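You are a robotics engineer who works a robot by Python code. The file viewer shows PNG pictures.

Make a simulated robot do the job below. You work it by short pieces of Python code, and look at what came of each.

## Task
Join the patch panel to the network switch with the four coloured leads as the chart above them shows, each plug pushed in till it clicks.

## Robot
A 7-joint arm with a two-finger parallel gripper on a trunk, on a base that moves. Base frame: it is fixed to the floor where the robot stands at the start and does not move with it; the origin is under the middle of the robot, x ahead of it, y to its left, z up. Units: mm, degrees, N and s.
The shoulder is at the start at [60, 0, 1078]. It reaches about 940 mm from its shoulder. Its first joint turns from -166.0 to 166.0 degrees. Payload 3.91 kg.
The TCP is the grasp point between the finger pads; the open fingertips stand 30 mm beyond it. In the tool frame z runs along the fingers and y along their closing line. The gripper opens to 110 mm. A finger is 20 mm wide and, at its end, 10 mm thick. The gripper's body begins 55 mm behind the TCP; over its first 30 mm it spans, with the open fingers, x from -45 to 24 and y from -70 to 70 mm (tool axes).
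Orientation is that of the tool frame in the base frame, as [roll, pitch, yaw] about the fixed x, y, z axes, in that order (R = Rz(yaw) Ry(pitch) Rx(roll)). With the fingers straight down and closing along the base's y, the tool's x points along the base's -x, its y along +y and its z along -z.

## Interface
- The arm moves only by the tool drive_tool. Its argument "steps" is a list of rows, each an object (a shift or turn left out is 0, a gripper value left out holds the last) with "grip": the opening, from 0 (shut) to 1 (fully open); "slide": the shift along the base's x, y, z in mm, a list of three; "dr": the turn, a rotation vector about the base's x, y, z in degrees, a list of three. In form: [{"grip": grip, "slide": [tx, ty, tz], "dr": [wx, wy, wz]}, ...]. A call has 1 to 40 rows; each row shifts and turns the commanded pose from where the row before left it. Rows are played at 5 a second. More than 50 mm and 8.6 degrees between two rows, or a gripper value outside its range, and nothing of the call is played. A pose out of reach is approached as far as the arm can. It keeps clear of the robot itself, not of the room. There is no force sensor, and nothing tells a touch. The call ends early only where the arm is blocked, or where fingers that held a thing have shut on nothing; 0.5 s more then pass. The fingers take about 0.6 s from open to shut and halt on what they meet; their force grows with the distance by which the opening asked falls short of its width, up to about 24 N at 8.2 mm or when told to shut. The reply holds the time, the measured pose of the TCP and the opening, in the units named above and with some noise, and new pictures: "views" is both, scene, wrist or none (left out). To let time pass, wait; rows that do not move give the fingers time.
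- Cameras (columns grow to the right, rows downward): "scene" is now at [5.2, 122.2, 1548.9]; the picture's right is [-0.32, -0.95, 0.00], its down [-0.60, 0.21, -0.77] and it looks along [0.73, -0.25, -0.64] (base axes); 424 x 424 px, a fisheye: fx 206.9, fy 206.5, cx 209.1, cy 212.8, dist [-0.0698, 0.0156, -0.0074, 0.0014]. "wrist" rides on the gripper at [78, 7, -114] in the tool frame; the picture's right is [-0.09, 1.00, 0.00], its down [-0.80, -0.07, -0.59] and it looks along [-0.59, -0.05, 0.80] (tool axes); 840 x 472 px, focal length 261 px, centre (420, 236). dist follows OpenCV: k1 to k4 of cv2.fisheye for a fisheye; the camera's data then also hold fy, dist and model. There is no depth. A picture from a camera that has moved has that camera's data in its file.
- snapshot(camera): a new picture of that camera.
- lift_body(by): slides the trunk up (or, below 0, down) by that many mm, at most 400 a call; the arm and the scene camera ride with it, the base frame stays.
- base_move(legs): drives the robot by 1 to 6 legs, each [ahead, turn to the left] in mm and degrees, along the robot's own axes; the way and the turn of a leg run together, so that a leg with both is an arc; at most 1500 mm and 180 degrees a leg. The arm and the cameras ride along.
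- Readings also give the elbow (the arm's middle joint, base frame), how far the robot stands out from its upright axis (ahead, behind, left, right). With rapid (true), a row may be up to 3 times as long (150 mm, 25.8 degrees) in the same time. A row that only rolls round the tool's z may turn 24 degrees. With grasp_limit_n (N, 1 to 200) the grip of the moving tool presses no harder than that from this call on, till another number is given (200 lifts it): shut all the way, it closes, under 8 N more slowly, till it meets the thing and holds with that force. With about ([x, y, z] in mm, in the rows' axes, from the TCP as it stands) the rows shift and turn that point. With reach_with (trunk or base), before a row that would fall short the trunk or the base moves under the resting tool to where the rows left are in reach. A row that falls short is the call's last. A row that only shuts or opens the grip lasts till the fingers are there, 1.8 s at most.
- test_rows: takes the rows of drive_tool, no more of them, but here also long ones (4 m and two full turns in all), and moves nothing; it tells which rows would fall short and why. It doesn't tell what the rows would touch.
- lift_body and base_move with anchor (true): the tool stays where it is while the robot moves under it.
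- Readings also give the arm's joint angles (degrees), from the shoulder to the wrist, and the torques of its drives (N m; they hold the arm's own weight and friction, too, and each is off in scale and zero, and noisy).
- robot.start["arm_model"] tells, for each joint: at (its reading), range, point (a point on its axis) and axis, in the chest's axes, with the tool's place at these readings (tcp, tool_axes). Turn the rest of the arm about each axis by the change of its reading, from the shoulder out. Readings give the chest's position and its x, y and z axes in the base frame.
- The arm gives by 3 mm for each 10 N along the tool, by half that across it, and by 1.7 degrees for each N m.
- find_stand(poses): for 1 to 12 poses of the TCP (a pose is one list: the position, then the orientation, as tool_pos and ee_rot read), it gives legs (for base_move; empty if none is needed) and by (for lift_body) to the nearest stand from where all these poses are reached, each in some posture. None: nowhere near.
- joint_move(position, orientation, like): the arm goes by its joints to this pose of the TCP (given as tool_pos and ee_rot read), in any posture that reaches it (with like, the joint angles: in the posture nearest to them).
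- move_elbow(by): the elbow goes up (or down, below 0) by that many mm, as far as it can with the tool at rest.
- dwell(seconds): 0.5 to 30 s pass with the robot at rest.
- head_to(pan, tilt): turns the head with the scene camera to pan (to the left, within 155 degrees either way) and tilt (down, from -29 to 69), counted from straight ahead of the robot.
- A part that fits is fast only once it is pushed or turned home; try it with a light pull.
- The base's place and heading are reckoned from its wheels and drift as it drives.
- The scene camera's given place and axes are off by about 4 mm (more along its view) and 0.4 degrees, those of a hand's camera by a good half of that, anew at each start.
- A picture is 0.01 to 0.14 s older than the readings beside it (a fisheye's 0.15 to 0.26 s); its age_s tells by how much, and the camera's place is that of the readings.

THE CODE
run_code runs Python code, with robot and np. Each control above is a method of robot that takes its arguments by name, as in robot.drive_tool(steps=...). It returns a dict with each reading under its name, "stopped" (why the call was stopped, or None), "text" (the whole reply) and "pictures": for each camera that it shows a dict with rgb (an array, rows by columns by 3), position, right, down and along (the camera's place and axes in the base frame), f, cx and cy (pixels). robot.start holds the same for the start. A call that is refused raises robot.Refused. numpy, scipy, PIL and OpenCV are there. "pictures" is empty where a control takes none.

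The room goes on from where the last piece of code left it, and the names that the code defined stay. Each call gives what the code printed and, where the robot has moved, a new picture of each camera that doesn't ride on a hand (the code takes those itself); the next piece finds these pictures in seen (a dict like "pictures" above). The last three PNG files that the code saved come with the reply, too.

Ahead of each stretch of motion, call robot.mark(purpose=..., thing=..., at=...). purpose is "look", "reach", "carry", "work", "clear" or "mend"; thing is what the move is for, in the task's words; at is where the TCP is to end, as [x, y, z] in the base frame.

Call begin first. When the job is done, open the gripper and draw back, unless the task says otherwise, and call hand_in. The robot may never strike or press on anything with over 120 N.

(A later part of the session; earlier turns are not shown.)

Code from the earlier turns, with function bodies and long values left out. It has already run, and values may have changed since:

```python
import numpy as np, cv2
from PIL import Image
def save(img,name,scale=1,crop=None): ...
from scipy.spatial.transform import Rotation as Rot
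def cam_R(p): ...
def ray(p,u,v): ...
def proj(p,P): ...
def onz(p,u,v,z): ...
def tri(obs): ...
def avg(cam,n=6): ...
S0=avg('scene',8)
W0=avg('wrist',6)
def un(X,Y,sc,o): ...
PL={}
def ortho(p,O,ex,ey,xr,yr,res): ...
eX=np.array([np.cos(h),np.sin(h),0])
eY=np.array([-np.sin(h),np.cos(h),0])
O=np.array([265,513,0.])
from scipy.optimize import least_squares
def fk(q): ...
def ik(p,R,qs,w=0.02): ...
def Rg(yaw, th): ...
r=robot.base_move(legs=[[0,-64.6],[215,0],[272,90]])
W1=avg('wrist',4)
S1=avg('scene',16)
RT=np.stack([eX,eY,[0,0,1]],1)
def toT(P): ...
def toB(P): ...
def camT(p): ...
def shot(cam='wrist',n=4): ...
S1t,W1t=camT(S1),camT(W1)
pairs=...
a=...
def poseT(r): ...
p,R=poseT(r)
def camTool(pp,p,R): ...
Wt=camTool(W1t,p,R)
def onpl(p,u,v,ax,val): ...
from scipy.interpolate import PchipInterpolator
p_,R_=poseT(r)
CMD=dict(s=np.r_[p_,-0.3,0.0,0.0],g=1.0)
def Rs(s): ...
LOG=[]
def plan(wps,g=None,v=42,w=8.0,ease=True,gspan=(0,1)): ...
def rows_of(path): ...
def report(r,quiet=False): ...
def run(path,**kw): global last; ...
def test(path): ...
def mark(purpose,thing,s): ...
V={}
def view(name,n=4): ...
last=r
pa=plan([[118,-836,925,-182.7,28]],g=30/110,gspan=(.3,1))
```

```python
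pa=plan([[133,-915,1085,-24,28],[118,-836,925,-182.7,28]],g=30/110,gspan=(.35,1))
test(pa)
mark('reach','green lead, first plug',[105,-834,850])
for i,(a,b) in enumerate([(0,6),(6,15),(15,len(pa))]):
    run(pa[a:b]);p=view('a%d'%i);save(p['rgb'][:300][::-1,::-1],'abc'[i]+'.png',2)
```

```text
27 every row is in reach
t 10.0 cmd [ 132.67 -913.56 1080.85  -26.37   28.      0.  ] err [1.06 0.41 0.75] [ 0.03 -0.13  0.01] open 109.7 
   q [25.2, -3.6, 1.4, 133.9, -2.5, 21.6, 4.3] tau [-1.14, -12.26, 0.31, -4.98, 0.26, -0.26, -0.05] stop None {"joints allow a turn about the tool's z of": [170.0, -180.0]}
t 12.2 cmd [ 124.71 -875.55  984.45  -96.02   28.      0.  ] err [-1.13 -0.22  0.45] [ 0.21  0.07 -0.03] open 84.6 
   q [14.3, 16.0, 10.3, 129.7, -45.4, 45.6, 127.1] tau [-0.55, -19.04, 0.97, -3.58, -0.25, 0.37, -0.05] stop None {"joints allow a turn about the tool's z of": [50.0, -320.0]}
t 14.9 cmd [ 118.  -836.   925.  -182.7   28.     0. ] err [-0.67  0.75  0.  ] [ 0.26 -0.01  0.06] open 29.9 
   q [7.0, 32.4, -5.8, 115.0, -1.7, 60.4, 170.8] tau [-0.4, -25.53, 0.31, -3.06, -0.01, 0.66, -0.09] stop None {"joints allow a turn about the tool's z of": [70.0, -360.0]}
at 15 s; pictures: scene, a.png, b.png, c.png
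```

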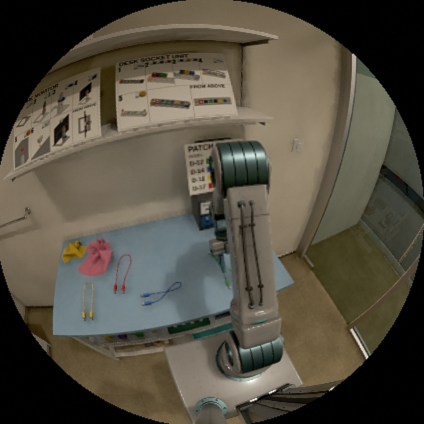

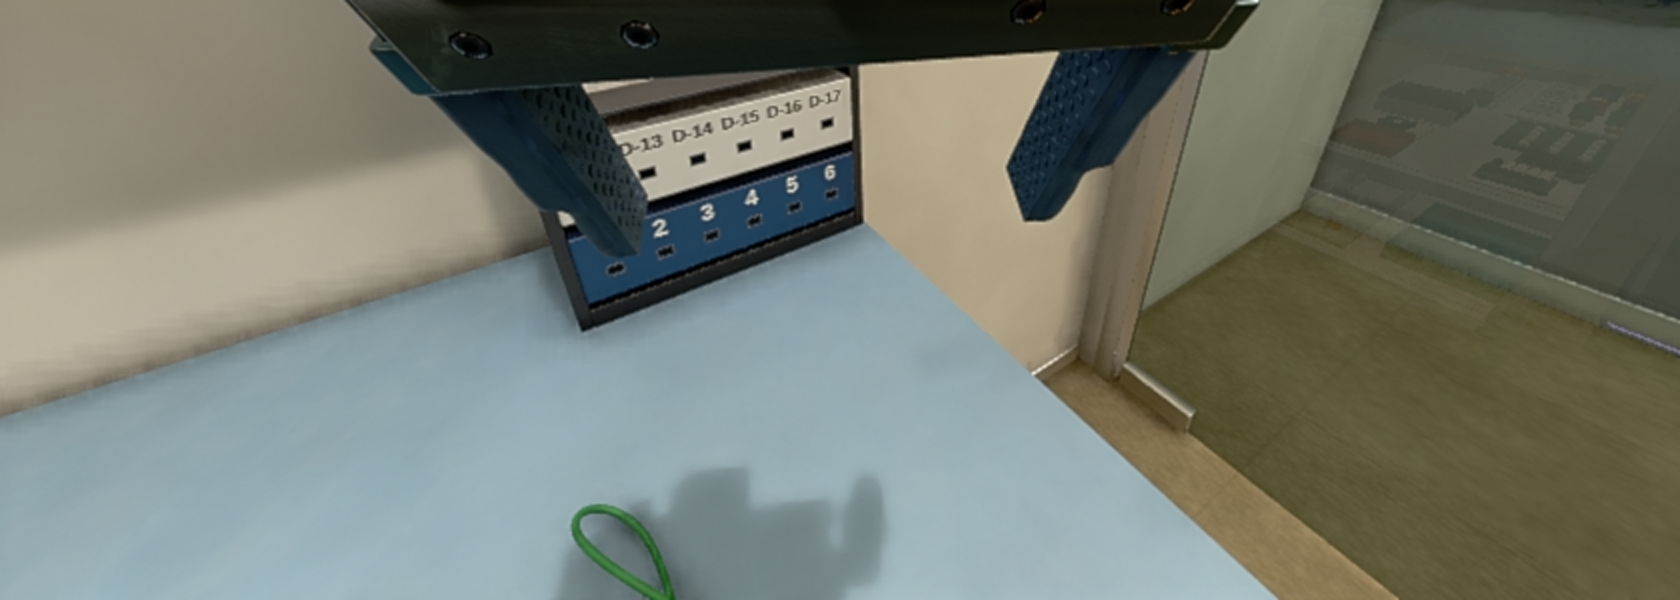

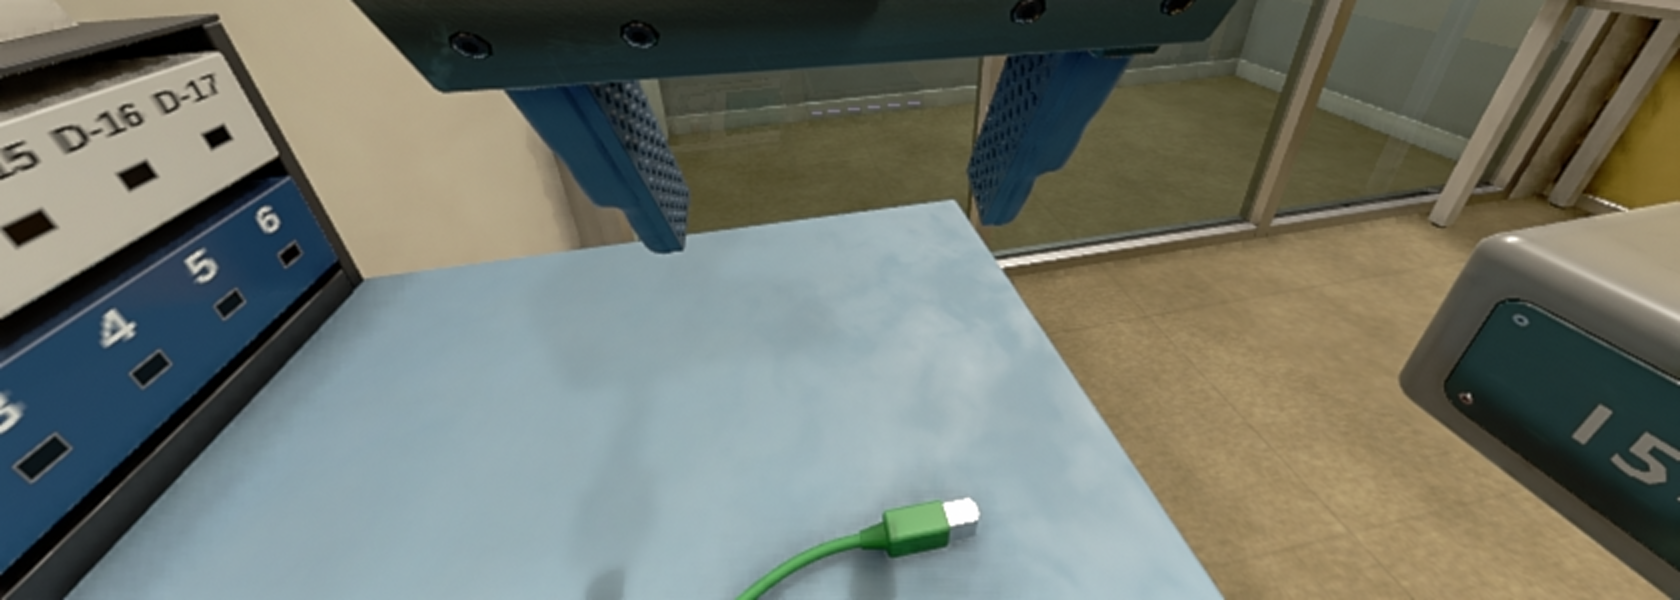

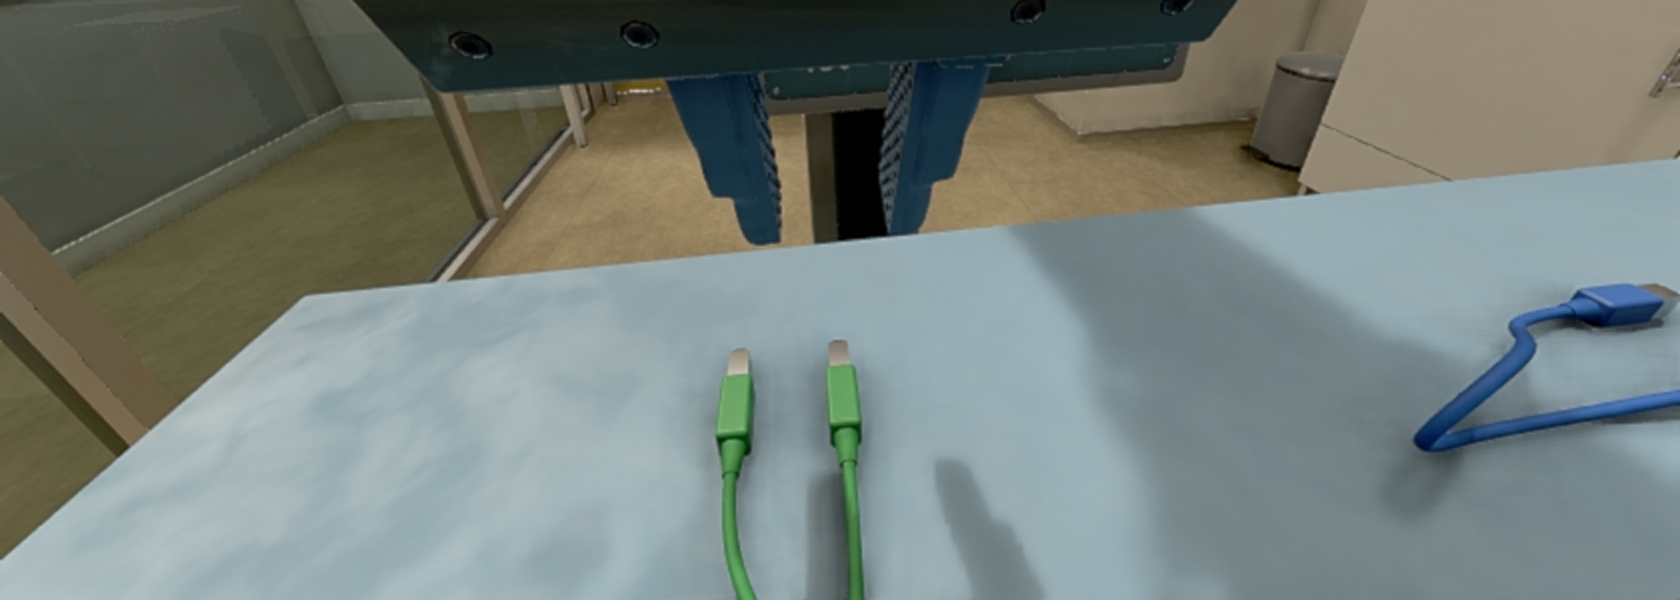

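```python
def up(n): return np.ascontiguousarray(V[n]['rgb'][::-1,::-1])
def tile(items,name,cols=2):
    # items: (view, u0, v0, w, h, scale); grid ticks every 10 px of the upright picture
    ims=[]
    for it in items:
        n,u0,v0,w,h,sc=it[:6]
        src=up(n) if isinstance(n,str) else n
        M=np.array([[sc,0,-u0*sc],[0,sc,-v0*sc]],float)
        im=np.clip(cv2.warpAffine(src,M,(int(w*sc),int(h*sc)),flags=cv2.INTER_CUBIC),0,255).astype(np.uint8)
        for u in range((u0//10+1)*10,u0+w,10):
            cv2.line(im,(int((u-u0)*sc),0),(int((u-u0)*sc),6),(255,255,0),1)
            if sc>=5 or u%50==0: cv2.putText(im,str(u),(int((u-u0)*sc)-12,18),0,.4,(255,255,0),1)
        for v in range((v0//10+1)*10,v0+h,10):
            cv2.line(im,(0,int((v-v0)*sc)),(6,int((v-v0)*sc)),(255,255,0),1)
            if sc>=5 or v%50==0: cv2.putText(im,str(v),(8,int((v-v0)*sc)+4),0,.4,(255,255,0),1)
        for L,col in (it[6] if len(it)>6 else []):
            pts=((np.array(L)-[u0,v0])*sc*16).round().astype(np.int32)
            if len(pts)==1: cv2.circle(im,tuple(int(x) for x in pts[0]),40,col,1,cv2.LINE_AA,4)
            else: cv2.polylines(im,[pts],False,col,1,cv2.LINE_AA,4)
        ims.append(im)
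    H=max(i.shape[0] for i in ims);W=max(i.shape[1] for i in ims);cols=min(cols,len(ims))
    out=np.zeros((H*((len(ims)+cols-1)//cols),W*cols,3),np.uint8)
    for k,im in enumerate(ims): out[k//cols*H:k//cols*H+im.shape[0],k%cols*W:k%cols*W+im.shape[1]]=im
    Image.fromarray(out).save(name)
tile([('a2',350,160,100,90,10)],'a.png')
tile([('a1',420,235,80,50,10),('a2',350,60,130,70,7)],'b.png',1)
tile([('a1',0,0,840,472,1),('a2',0,0,840,472,1),('a0',0,0,840,472,1),('w1',0,0,840,472,1)],'c.png',2)
```

```text
at 15 s; pictures: a.png, b.png, c.png
```

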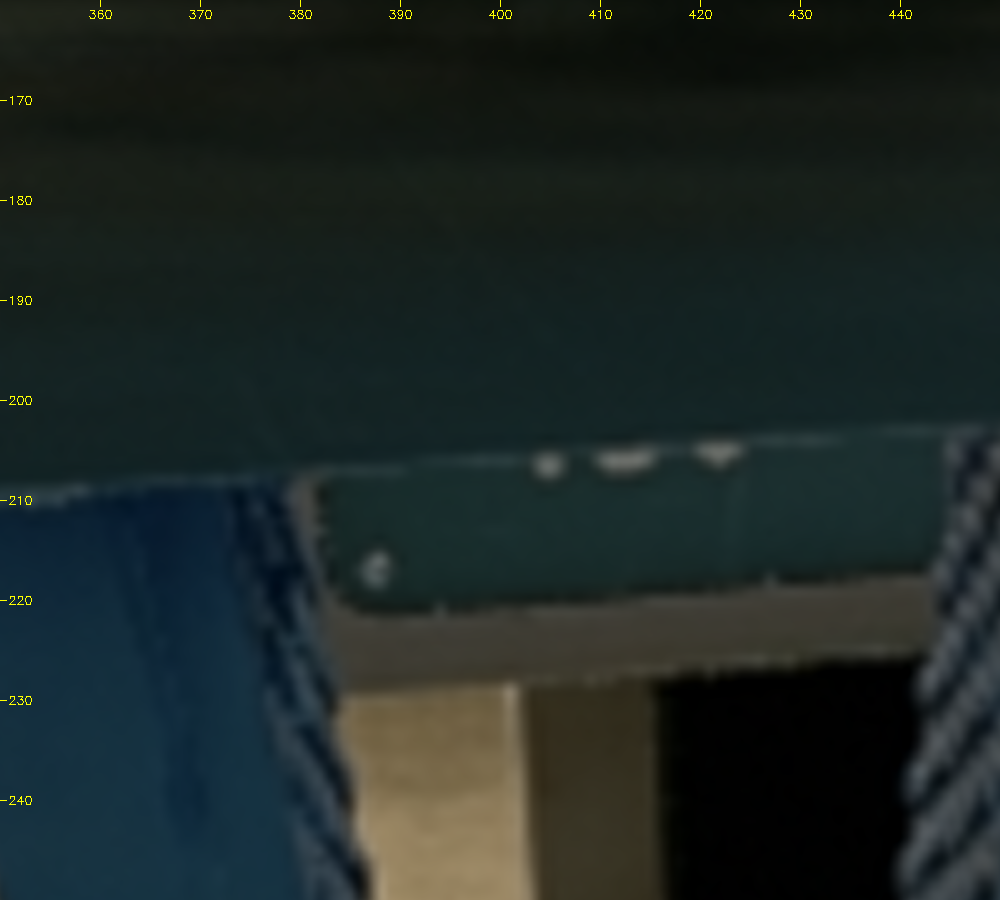

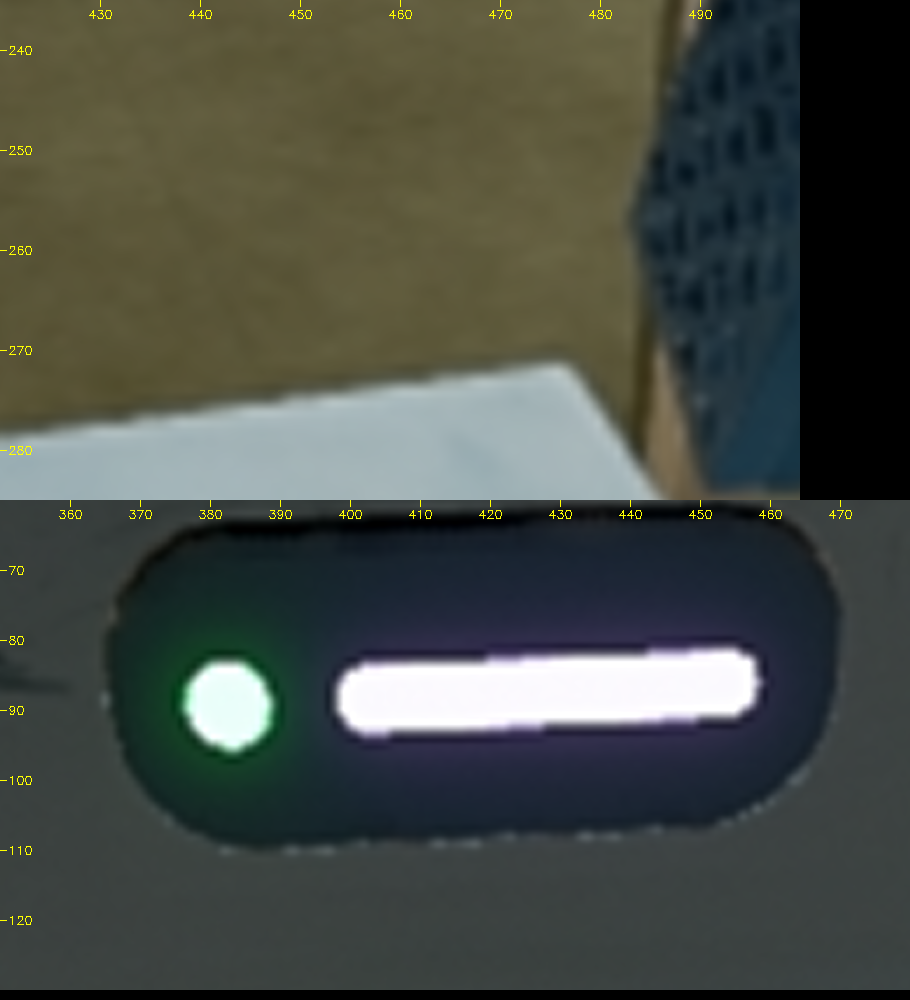

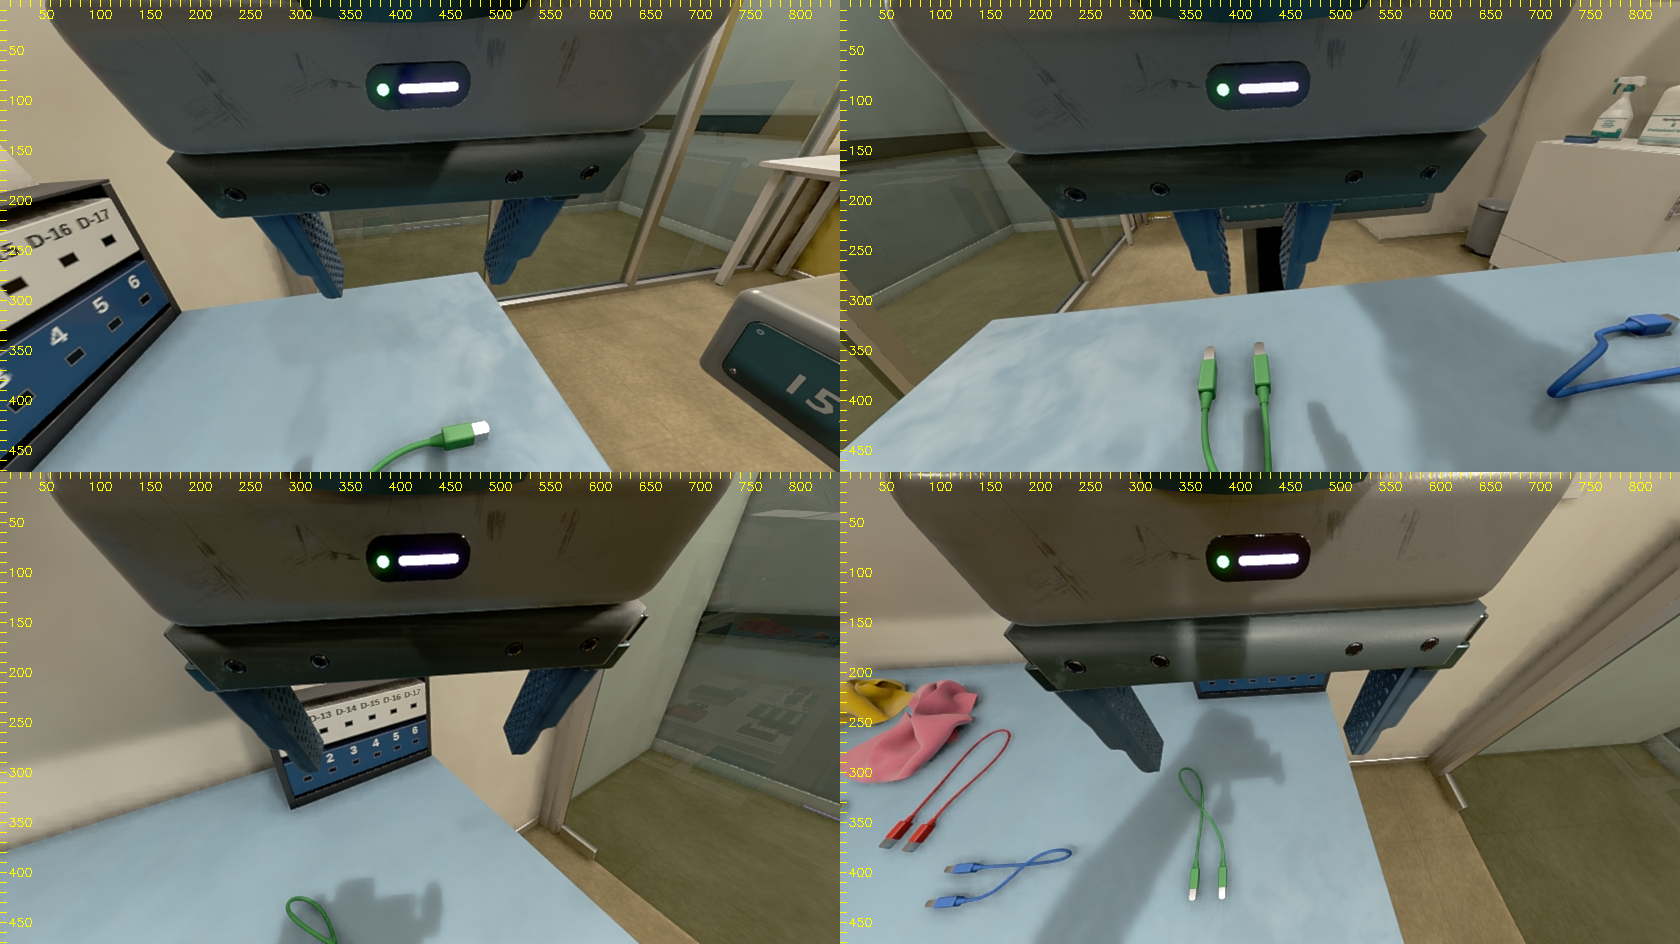

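```python
tile([('a2',350,335,90,80,10),('a1',420,400,80,60,10),('w1',335,385,70,50,10),('a2',360,235,110,70,8)],'a.png')
tile([('a0',280,205,160,135,6),('a1',0,220,190,195,5)],'b.png')
tile([('a2',130,305,50,30,10),('w1',350,195,145,40,8)],'c.png',1)
```

```text
at 15 s; pictures: a.png, b.png, c.png
```

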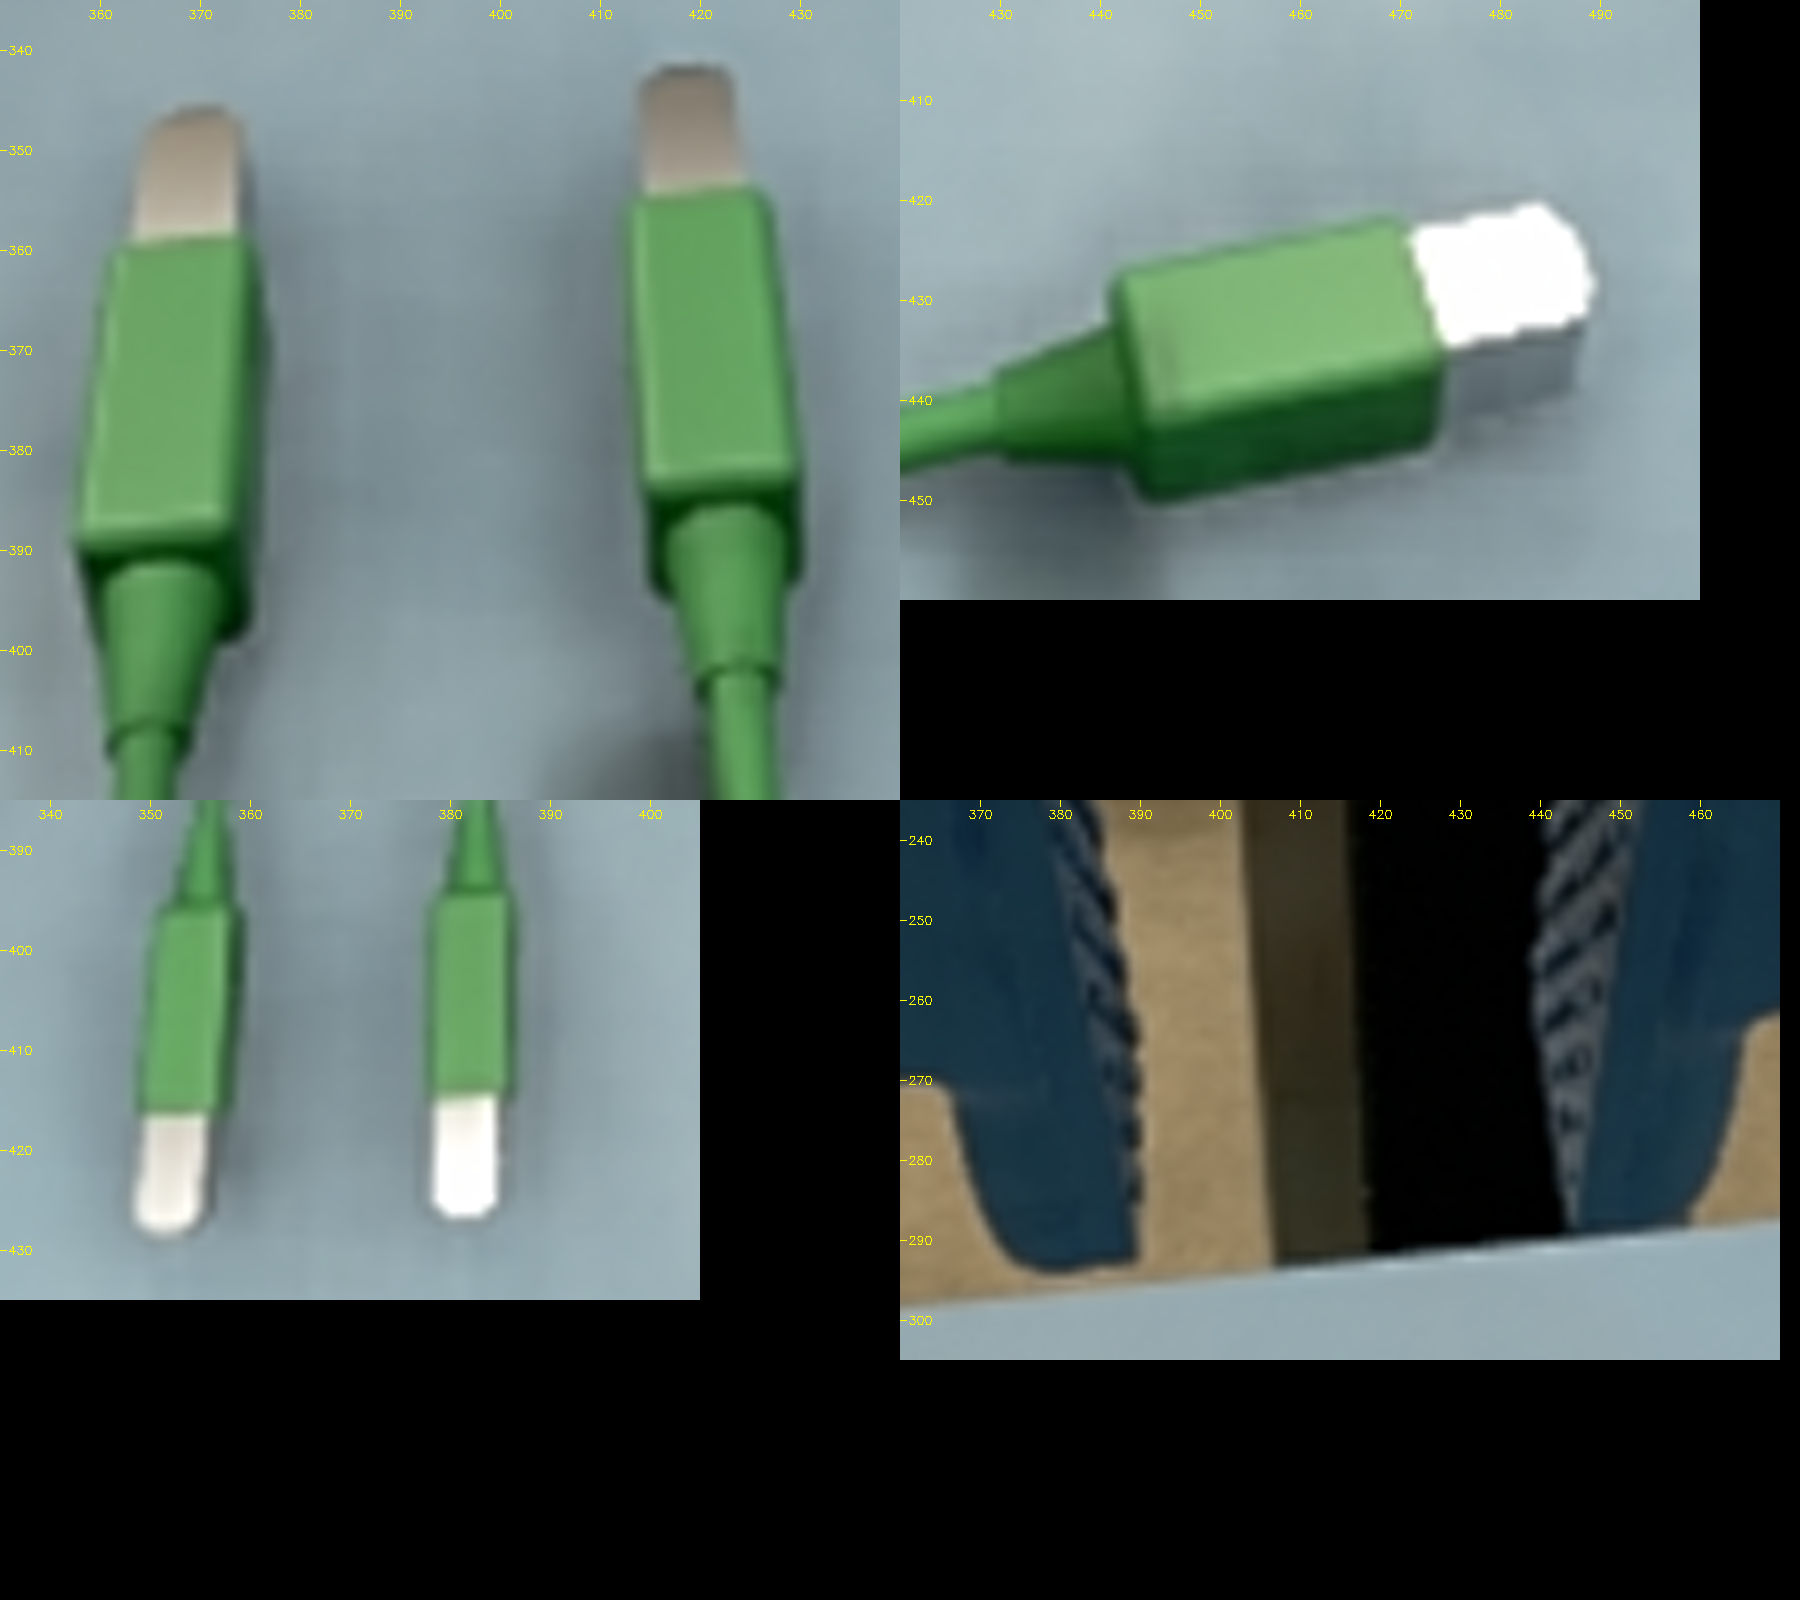

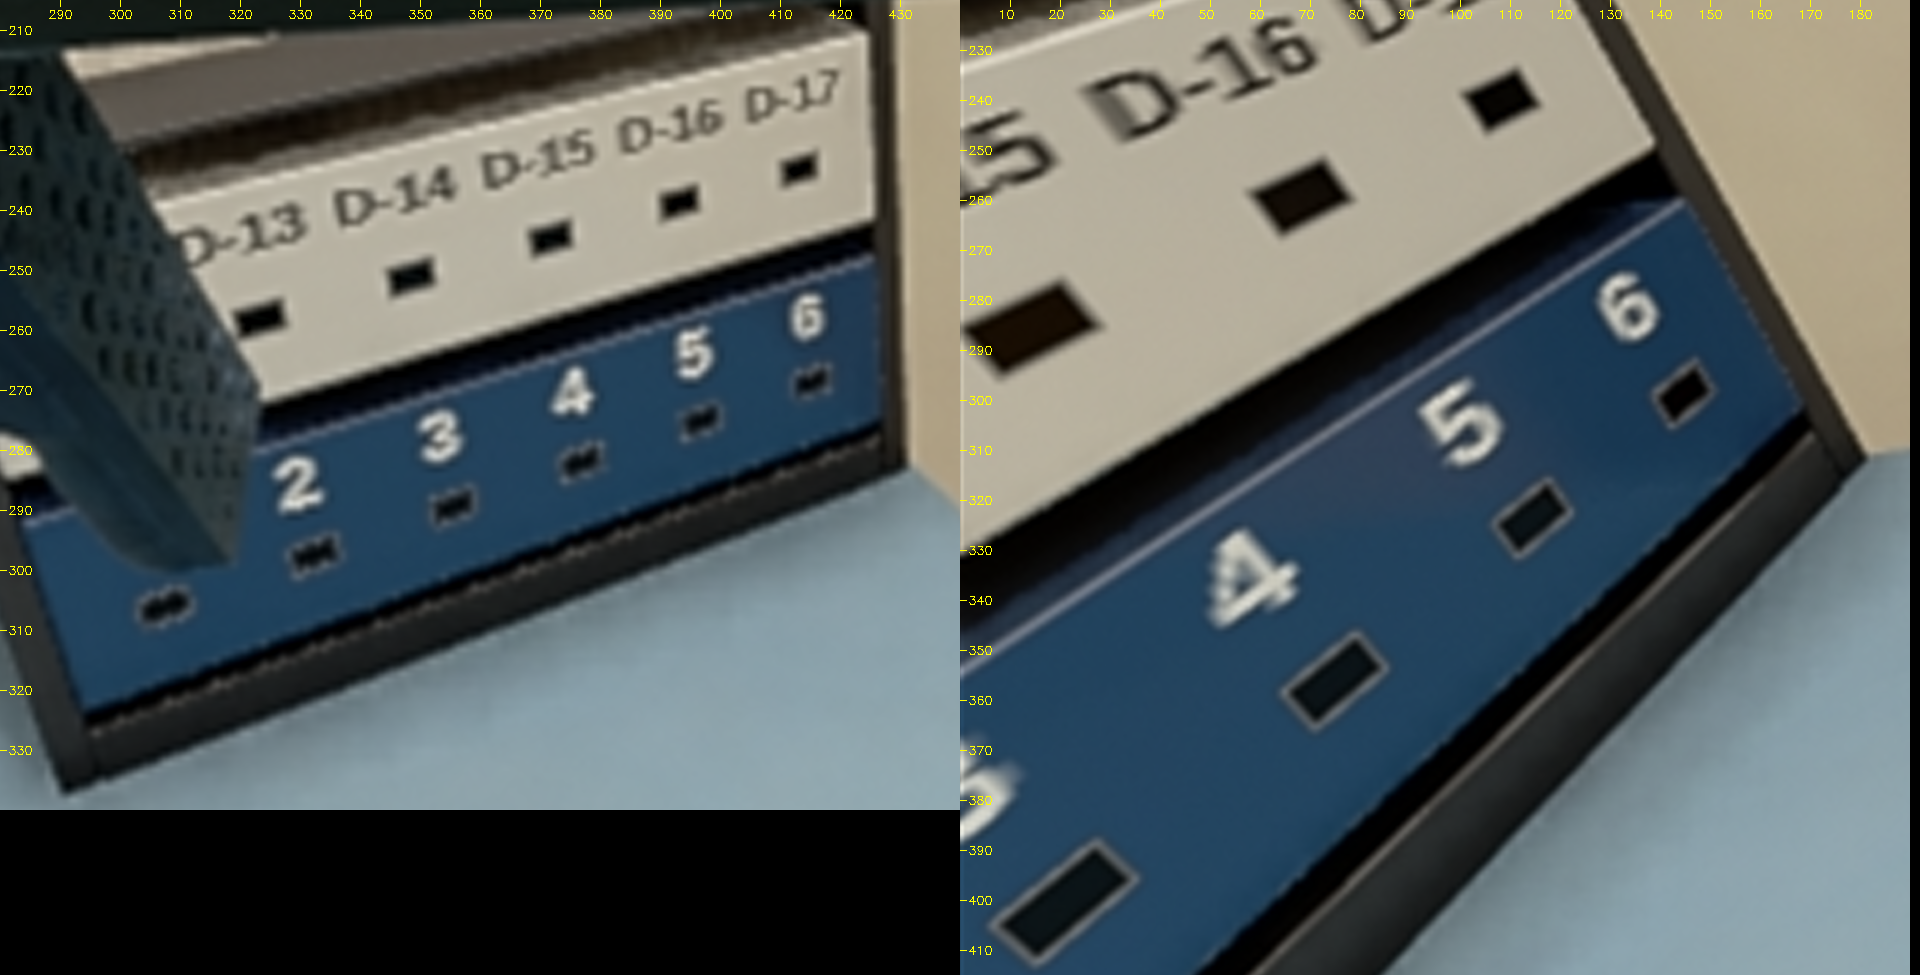

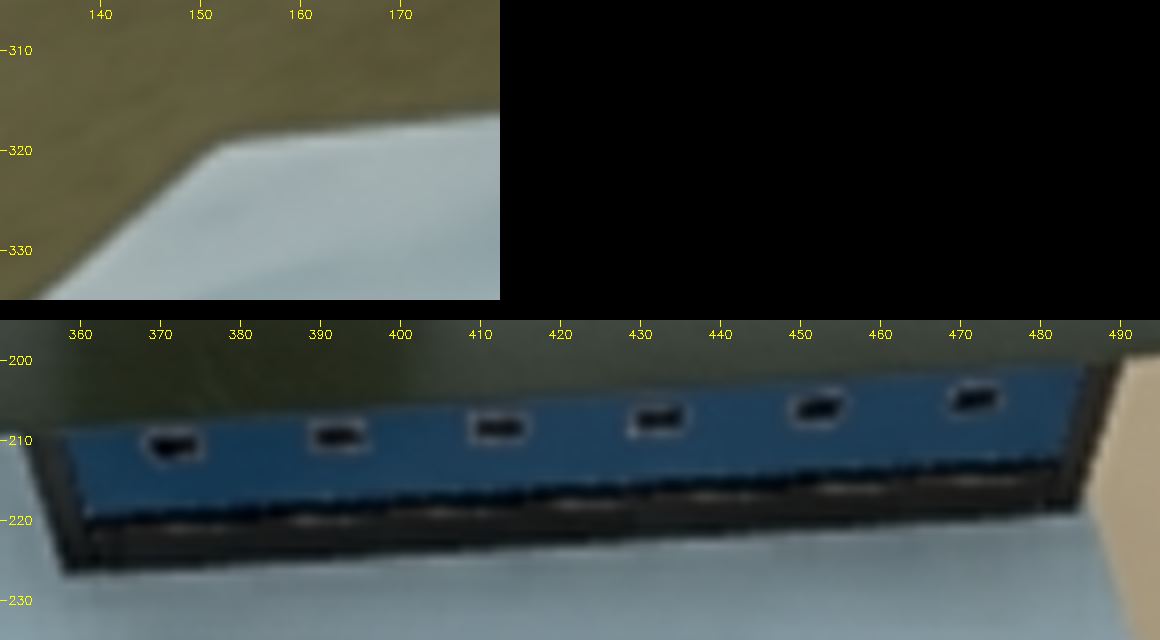

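```python
# mean given mount (upright picture)
cs=[camTool(V[n],V[n]['cmd'][:3],Rs(V[n]['cmd'])) for n in('w1','a0','a1','a2')]
Cp0=np.mean([c['position'] for c in cs],0);CR0=Rot.from_matrix([cam_R(c) for c in cs]).mean().as_matrix()@np.diag([-1,-1,1.])
print(Cp0,[c['position'] for c in cs])
def px(o,sc,off=(0,0)): return lambda X,Y:np.array([o[0]+(X-off[0])/sc,o[1]+(Y-off[1])/sc])
OBS=[]
def add(n,f,sig=.3,**k):
    for a,b in k.items(): OBS.append((n,a,f(*b),sig))
idp=px((0,0),1)
add('a0',px((280,205),6),L1=(165,607),L2=(315,554),L3=(453,507),L4=(582,462),L5=(701,420),L6=(812,382),U2=(260,318),U3=(411,277),U4=(551,238),U5=(679,202),U6=(799,169))
add('a0',px((280,205),6),.5,cl=(64,797),cr=(908,467))
f_=px((0,220),5,(960,0));add('a1',f_,L3=(1065,903),L4=(1334,681),L5=(1533,518),L6=(1683,394),U4=(1031,329),U5=(1302,198),U6=(1501,101));add('a1',f_,.5,cr=(1868,458))
add('a1',idp,.5,tc=(476.7,271.2));add('a2',idp,.5,tc=(152.3,318.8))
f_=px((350,195),8,(0,320));add('w1',f_,L1=(173,446),L2=(337,437),L3=(498,428),L4=(659,419),L5=(817,409),L6=(974,399));add('w1',f_,.5,cl=(64,575),cr=(1078,511))
add('a2',px((350,335),10),.5,g2flt=(111,243),g2frt=(247,232),g2blt=(75,541),g2brt=(230,531),g2brd=(248,637),g2tip=(200,104),g1flt=(628,197),g1frt=(763,186),g1blt=(643,487),g1brt=(797,475),g1bld=(652,592),g1brd=(803,580),g1tip=(686,64))
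add('a1',px((420,400),10,(900,0)),.5,g2blt=(1112,272),g2flt=(1404,214),g2brt=(1150,424),g2frt=(1447,358),g2brd=(1145,506),g2frd=(1436,446),g2tip=(1582,255))
add('w1',px((335,385),10,(0,800)),.5,g1frt=(137,1112),g1flt=(222,1113),g1brt=(158,907),g1blt=(236,905),g1tip=(166,1235),g2frt=(427,1097),g2flt=(510,1093),g2brt=(434,897),g2blt=(512,892),g2tip=(464,1219))
f_=px((360,235),8,(900,800));fr=lambda X,Y:np.array([839,471])-np.array(un(X,Y,3,(220,150)))
FOBS=[(1,14.95,f_(1138,1263)),(-1,14.95,f_(1139,1030)),(1,-14.95,f_(1577,1232)),(-1,-14.95,f_(1530,965)),(1,-54.85,fr(322,118)),(-1,-54.85,fr(350,198)),(1,54.85,fr(902,68)),(-1,54.85,fr(890,157))]
PRI=dict(cp=(Cp0,3),cw=(np.zeros(3),.35),f=([260.8],2),k1=([0.],.01),rack=([420,-858,868,0,42,70],1e3),zt=([818.],1e3),cl=([418,-825],1e3),cr=([415,-1102],1e3),tc=([-10,-1100],1e3),
 g1=([80,-834,177],1e3),g2=([78,-873,178],1e3),dim=([25,13,11,14,3],[1e3,1e3,1e3,1e3,1]),fin=([10,30,0],[2,1.,2]),off=(np.zeros(3),.2))
def pcam(M,Pt):
    c=(np.atleast_2d(Pt)-M['cp'])@(CR0@Rot.from_rotvec(M['cw'],degrees=True).as_matrix());x=c[:,:2]/c[:,2:]
    return np.array([419.5,235.5])+M['f'][0]*x*(1+M['k1'][0]*(x**2).sum(1,keepdims=True))
def tpose(M,n):
    s=V[n]['cmd'];d=M.get('d_'+n,np.zeros(6))
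    return s[:3]+d[:3],Rot.from_rotvec(d[3:],degrees=True).as_matrix()@Rs(s)@Rot.from_rotvec(M['off'],degrees=True).as_matrix()
def pv(M,n,P):
    p,R=tpose(M,n);return pcam(M,(np.atleast_2d(P)-p)@R)
def Rz(a): return Rot.from_euler('z',a,degrees=True).as_matrix()
def point(M,a):
    if a[0] in'LU':
        k=M['rack'];return k[:3]+Rz(k[3])@[0,-(int(a[1])-1)*k[4],k[5]*(a[0]=='U')]
    if a[0]=='g':
        g=M[a[:2]];L,W,H,N,hn=M['dim']
        l=[N,0,hn] if a[2:]=='tip' else [0 if a[2]=='f' else -L,W/2*(1 if a[3]=='l' else -1),H/2*(1 if a[4]=='t' else -1)]
        return np.r_[g[:2],M['zt'][0]+H/2]+Rz(g[2])@l
    return np.r_[M[a],M['zt']]
def ba(show=True):
    global M
    pri=dict(PRI)
    for n in sorted({o[0] for o in OBS}): pri['d_'+n]=(np.zeros(6),[.5]*3+[.12]*3)
    ks=list(pri);x0=np.concatenate([np.array(pri[k][0],float) for k in ks]);sg=np.concatenate([np.ones(len(pri[k][0]))*pri[k][1] for k in ks])
    ix=np.cumsum([0]+[len(pri[k][0]) for k in ks]);unp=lambda x:{k:x[ix[i]:ix[i+1]] for i,k in enumerate(ks)}
    byv={n:[o for o in OBS if o[0]==n] for n in sorted({o[0] for o in OBS})}
    def f(x):
        m=unp(x);res=[((pv(m,n,np.array([point(m,o[1]) for o in L]))-np.array([o[2] for o in L]))/np.array([o[3] for o in L])[:,None]).ravel() for n,L in byv.items()]
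        res+=[(pcam(m,[sx*m['fin'][0],y+np.sign(y)*m['fin'][2],m['fin'][1]])[0]-uv)/1. for sx,y,uv in FOBS]
        return np.concatenate(res+[(x-x0)/sg])
    s=least_squares(f,x0,loss='soft_l1',f_scale=2);M=unp(s.x);E=unp(np.sqrt(np.diag(np.linalg.inv(s.jac.T@s.jac))))
    if show:
        for k in ks: print(k,M[k],'+-',E[k])
        print('k1',M['k1']*1000,'rms',np.sqrt(np.mean(s.fun[:2*len(OBS)]**2)),'fingers',s.fun[2*len(OBS):2*len(OBS)+2*len(FOBS)])
ba()
```

```text
[  77.64    6.84 -113.83] [array([  77.72,    8.08, -114.2 ]), array([  78.  ,    6.44, -113.33]), array([  77.31,    6.12, -114.66]), array([  77.51,    6.74, -113.13])]
cp [  73.83    4.81 -109.66] +- [0.79 0.69 1.27]
cw [0.16 0.08 0.19] +- [0.21 0.23 0.18]
f [261.71] +- [1.07]
k1 [0.] +- [0.]
rack [ 432.5  -863.71  855.05   -1.03   41.66   79.37] +- [1.95 1.5  1.57 0.31 0.31 0.6 ]
zt [801.79] +- [1.73]
cl [ 436.21 -825.39] +- [2.08 1.74]
cr [  431.52 -1111.36] +- [2.4  2.24]
tc [  -11.17 -1105.59] +- [1.96 2.53]
g1 [  88.18 -835.01  176.62] +- [0.85 0.5  0.56]
g2 [  85.99 -875.41  178.1 ] +- [0.8  0.47 0.47]
dim [24.39 10.88 11.78 13.72  4.96] +- [0.27 0.2  0.38 0.35 0.52]
fin [ 9.78 29.66  0.7 ] +- [0.27 0.94 0.33]
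off [-0.04 -0.04  0.02] +- [0.17 0.18 0.18]
d_a0 [ 0.24  0.09  0.13  0.02 -0.13  0.03] +- [0.49 0.46 0.46 0.1  0.1  0.09]
d_a1 [-0.31  0.13  0.02  0.05  0.07 -0.05] +- [0.43 0.44 0.44 0.1  0.1  0.09]
d_a2 [ 0.04 -0.29 -0.13  0.01 -0.03  0.06] +- [0.46 0.46 0.47 0.11 0.12 0.11]
d_w1 [ 0.03  0.06 -0.01  0.02  0.01 -0.05] +- [0.46 0.45 0.47 0.1  0.1  0.09]
k1 [1.8] rms 0.3803979340942008 fingers [ 0.24 -0.01 -0.66 -0.47 -0.27 -0.74  0.95  3.7  -0.11  0.55 -0.13 -0.93  0.12  0.24  0.56 -0.54]
at 15 s; pictures: none, as the robot has not moved
```

```python
def vcam(n):
    p,R=tpose(M,n);C=R@CR0@Rot.from_rotvec(M['cw'],degrees=True).as_matrix()
    return dict(position=p+R@M['cp'],right=C[:,0],down=C[:,1],along=C[:,2],f=M['f'][0],cx=419.5,cy=235.5,rgb=up(n))
def onface(n,uv):
    c=vcam(n);d=ray(c,*uv);k=M['rack'];R=Rz(k[3]);t=(k[:3]-c['position'])@R[:,0]/(d@R[:,0]);return (c['position']+t*d-k[:3])@R
f_=px((0,220),5,(960,0))
for L in ([(1248,194),(1326,158),(1355,200),(1280,238)],[(1462,96),(1520,67),(1541,103),(1485,135)],[(990,926),(1097,838),(1139,880),(1037,968)],[(1003,926),(1095,850),(1127,880),(1037,956)]):
    print(np.array([onface('a1',f_(*a))[1:] for a in L]).T)
f_=px((350,335),10)
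print([onz(vcam('a2'),*f_(*a),812.5) for a in[(645,193),(746,185),(638,80),(732,75),(131,238),(236,232)]])
f_=px((420,400),10,(900,0))
print([onz(vcam('a1'),*f_(*a),812.5) for a in[(1410,230),(1540,202),(1447,349),(1585,316)]])
print([onpl(vcam('a1'),*f_(*a),1,-871) for a in[(1447,349),(1443,425),(1585,316),(1572,394)]])
V['w0']=dict(rgb=W0['rgb'])
tile([('w0',0,365,90,70,9),('w0',140,265,130,50,7),('a2',770,300,70,50,10),('w1',30,335,130,115,6)],'a.png')
k=M['rack'];save(ortho(vcam('a1'),k[:3],-Rz(k[3])[:,1],[0,0,-1],(60,250),(-130,60),.2),'b.png')
```

```text
[[-159.14 -173.03 -172.99 -159.09]
 [  84.37   84.31   75.06   75.03]]
[[-201.01 -215.03 -214.89 -200.72]
 [  84.05   84.41   75.65   74.95]]
[[-75.73 -89.62 -89.46 -75.63]
 [  5.31   5.6   -4.64  -4.85]]
[[-76.55 -88.54 -88.56 -76.52]
 [  4.     4.22  -3.28  -3.33]]
[array([  86.81, -838.98,  812.5 ]), array([  87.36, -830.94,  812.5 ]), array([  75.54, -838.33,  812.5 ]), array([  76.32, -830.51,  812.5 ]), array([  84.41, -879.55,  812.5 ]), array([  85.2 , -871.31,  812.5 ])]
[array([  85.33, -879.97,  812.5 ]), array([  74.06, -879.77,  812.5 ]), array([  85.63, -871.06,  812.5 ]), array([  74.01, -871.01,  812.5 ])]
[array([  85.66, -871.  ,  812.62]), array([  85.44, -871.  ,  801.79]), array([  74.01, -871.  ,  812.52]), array([  74.31, -871.  ,  801.63])]
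at 15 s; pictures: a.png, b.png
```

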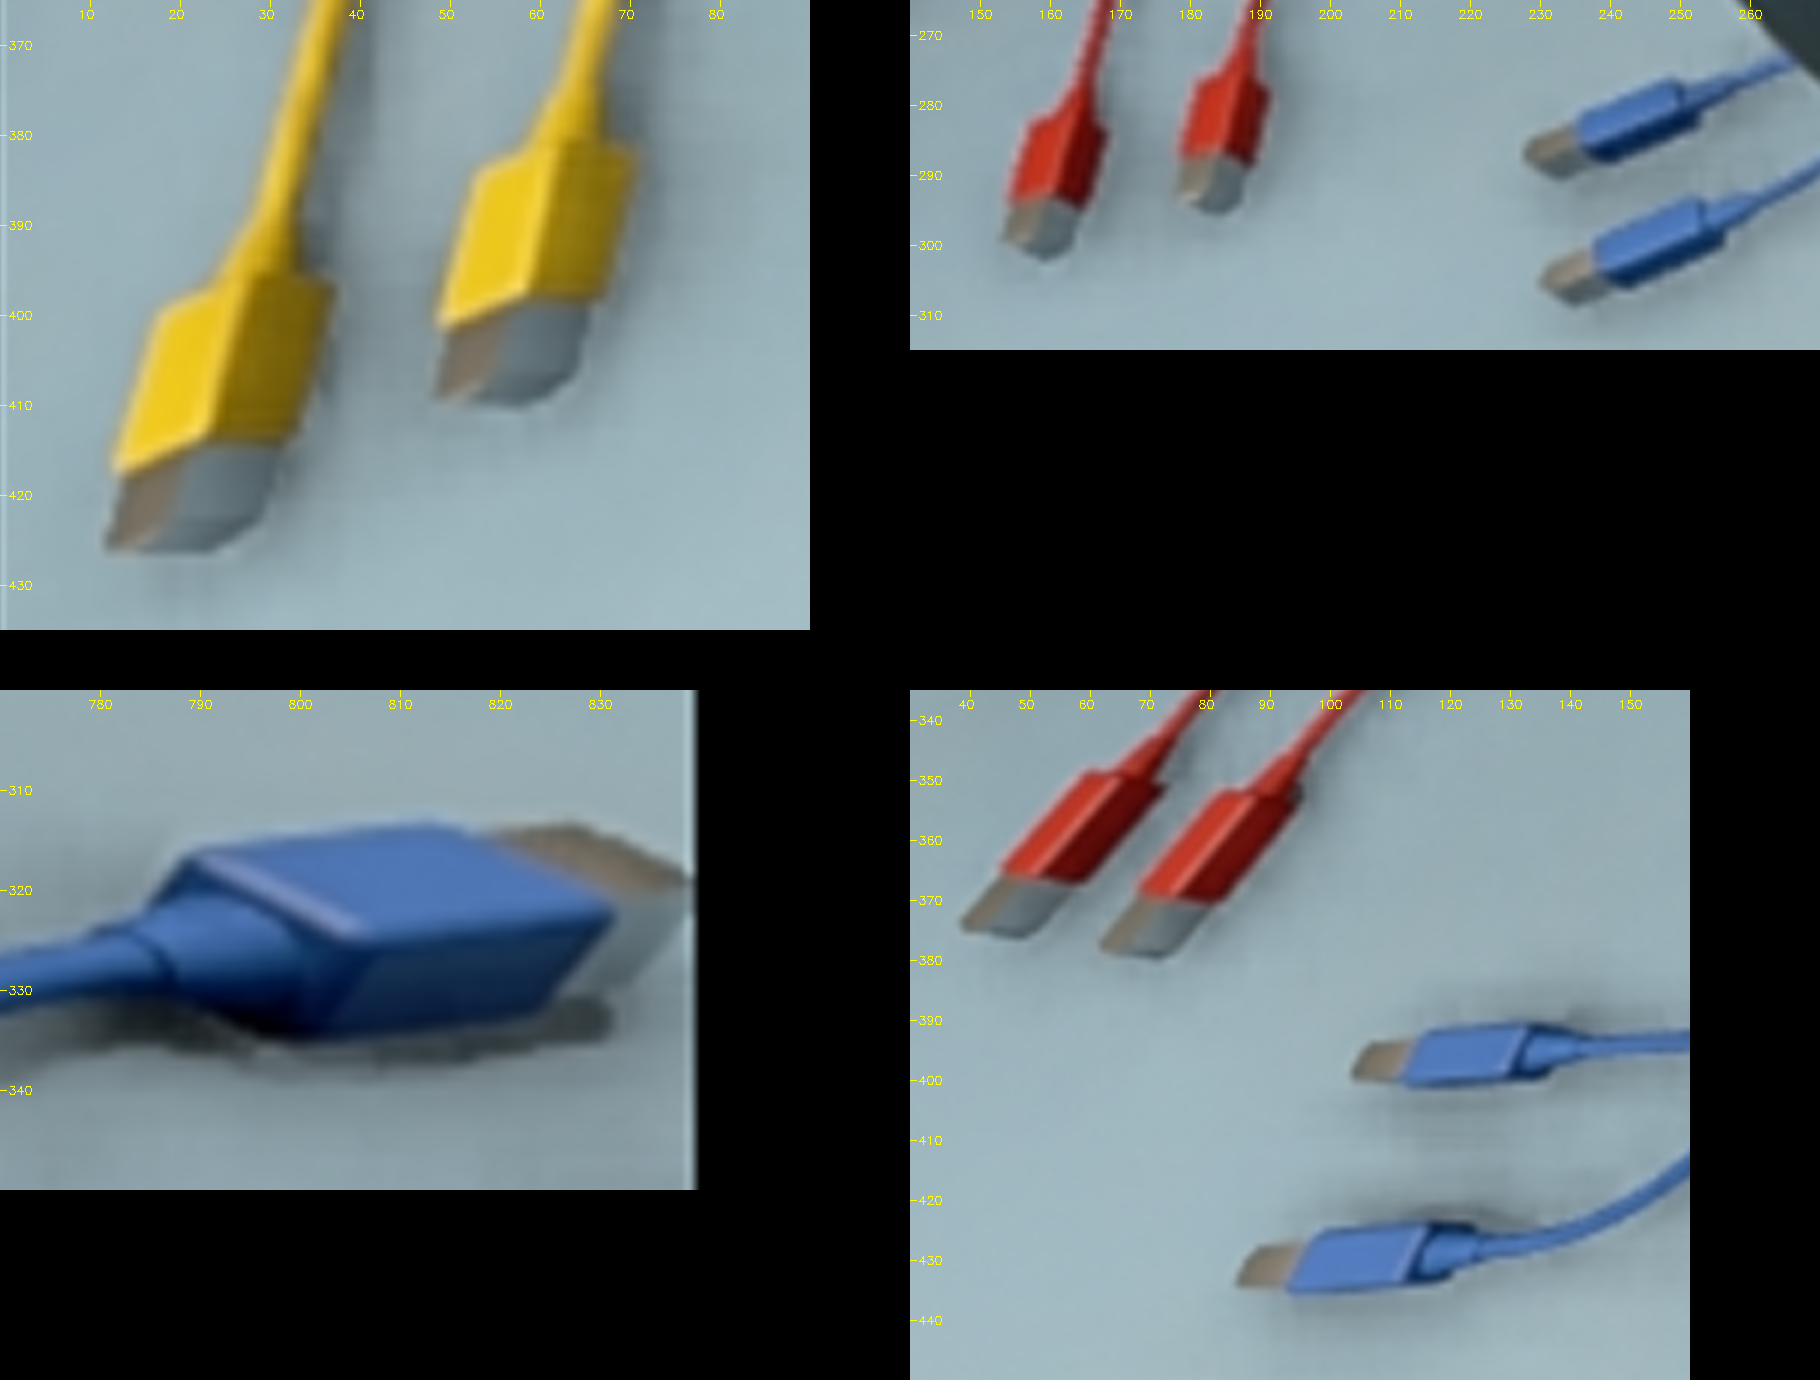

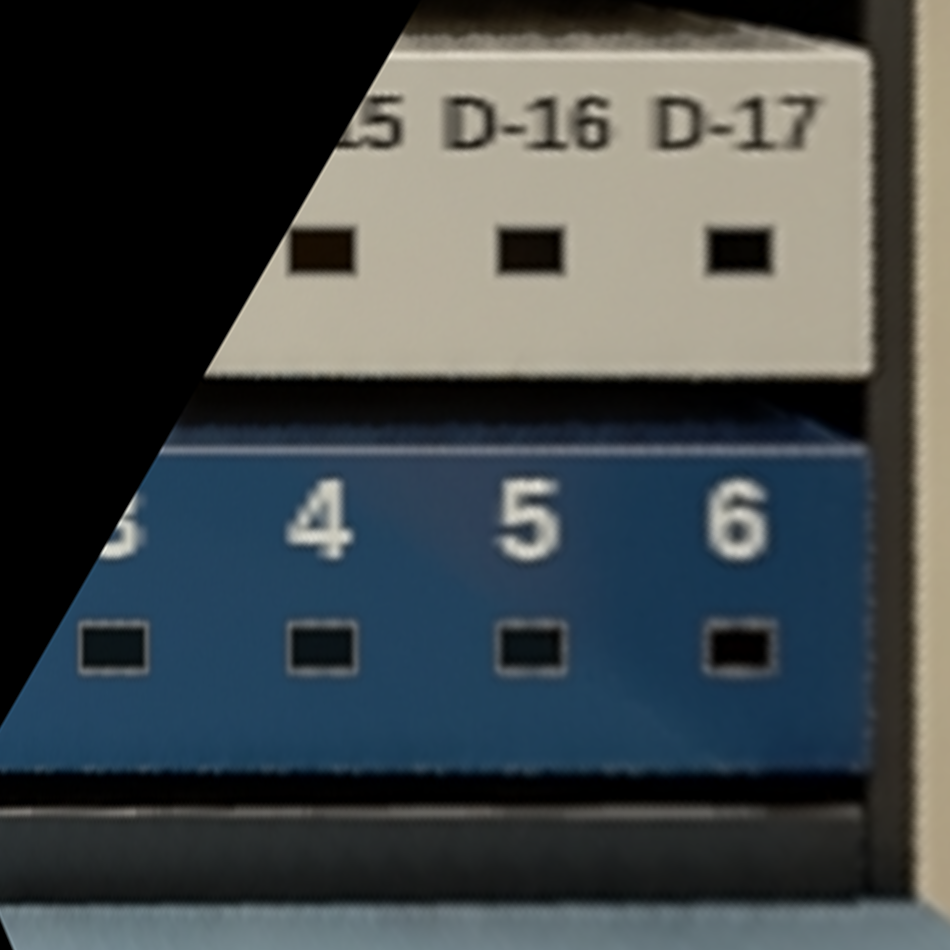

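```python
for s_,r_ in LOG: print(s_,r_['stands out'],toT(r_['robot x, y, heading'][:2]+[0])[:2],r_['robot x, y, heading'][2]-25.2,toT(r_['chest position']))
tile([('a2',140,110,130,120,6),('a2',560,90,130,120,6),('w1',140,110,130,120,6),('w1',560,90,130,120,6)],'a.png')
tile([(S0['rgb'],230,120,60,110,9),(shot('scene',6)['rgb'],190,130,90,170,6)],'b.png')
tile([('a0',300,385,170,87,5),('w1',320,225,150,110,5)],'c.png')
```

```text
[ 132.67 -913.56 1080.85  -26.37   28.      0.  ] [475.0, 258.0, 258.0, 258.0] [-294.26 -743.25] -0.3999999999999986 [-293.01 -745.27 1078.1 ]
[ 124.71 -875.55  984.45  -96.02   28.      0.  ] [488.0, 258.0, 258.0, 258.0] [-294.26 -743.25] -0.3999999999999986 [-293.01 -745.27 1078.1 ]
[ 118.  -836.   925.  -182.7   28.     0. ] [565.0, 258.0, 258.0, 258.0] [-294.26 -743.25] -0.3999999999999986 [-292.92 -745.32 1078.6 ]
at 15 s; pictures: a.png, b.png, c.png
```

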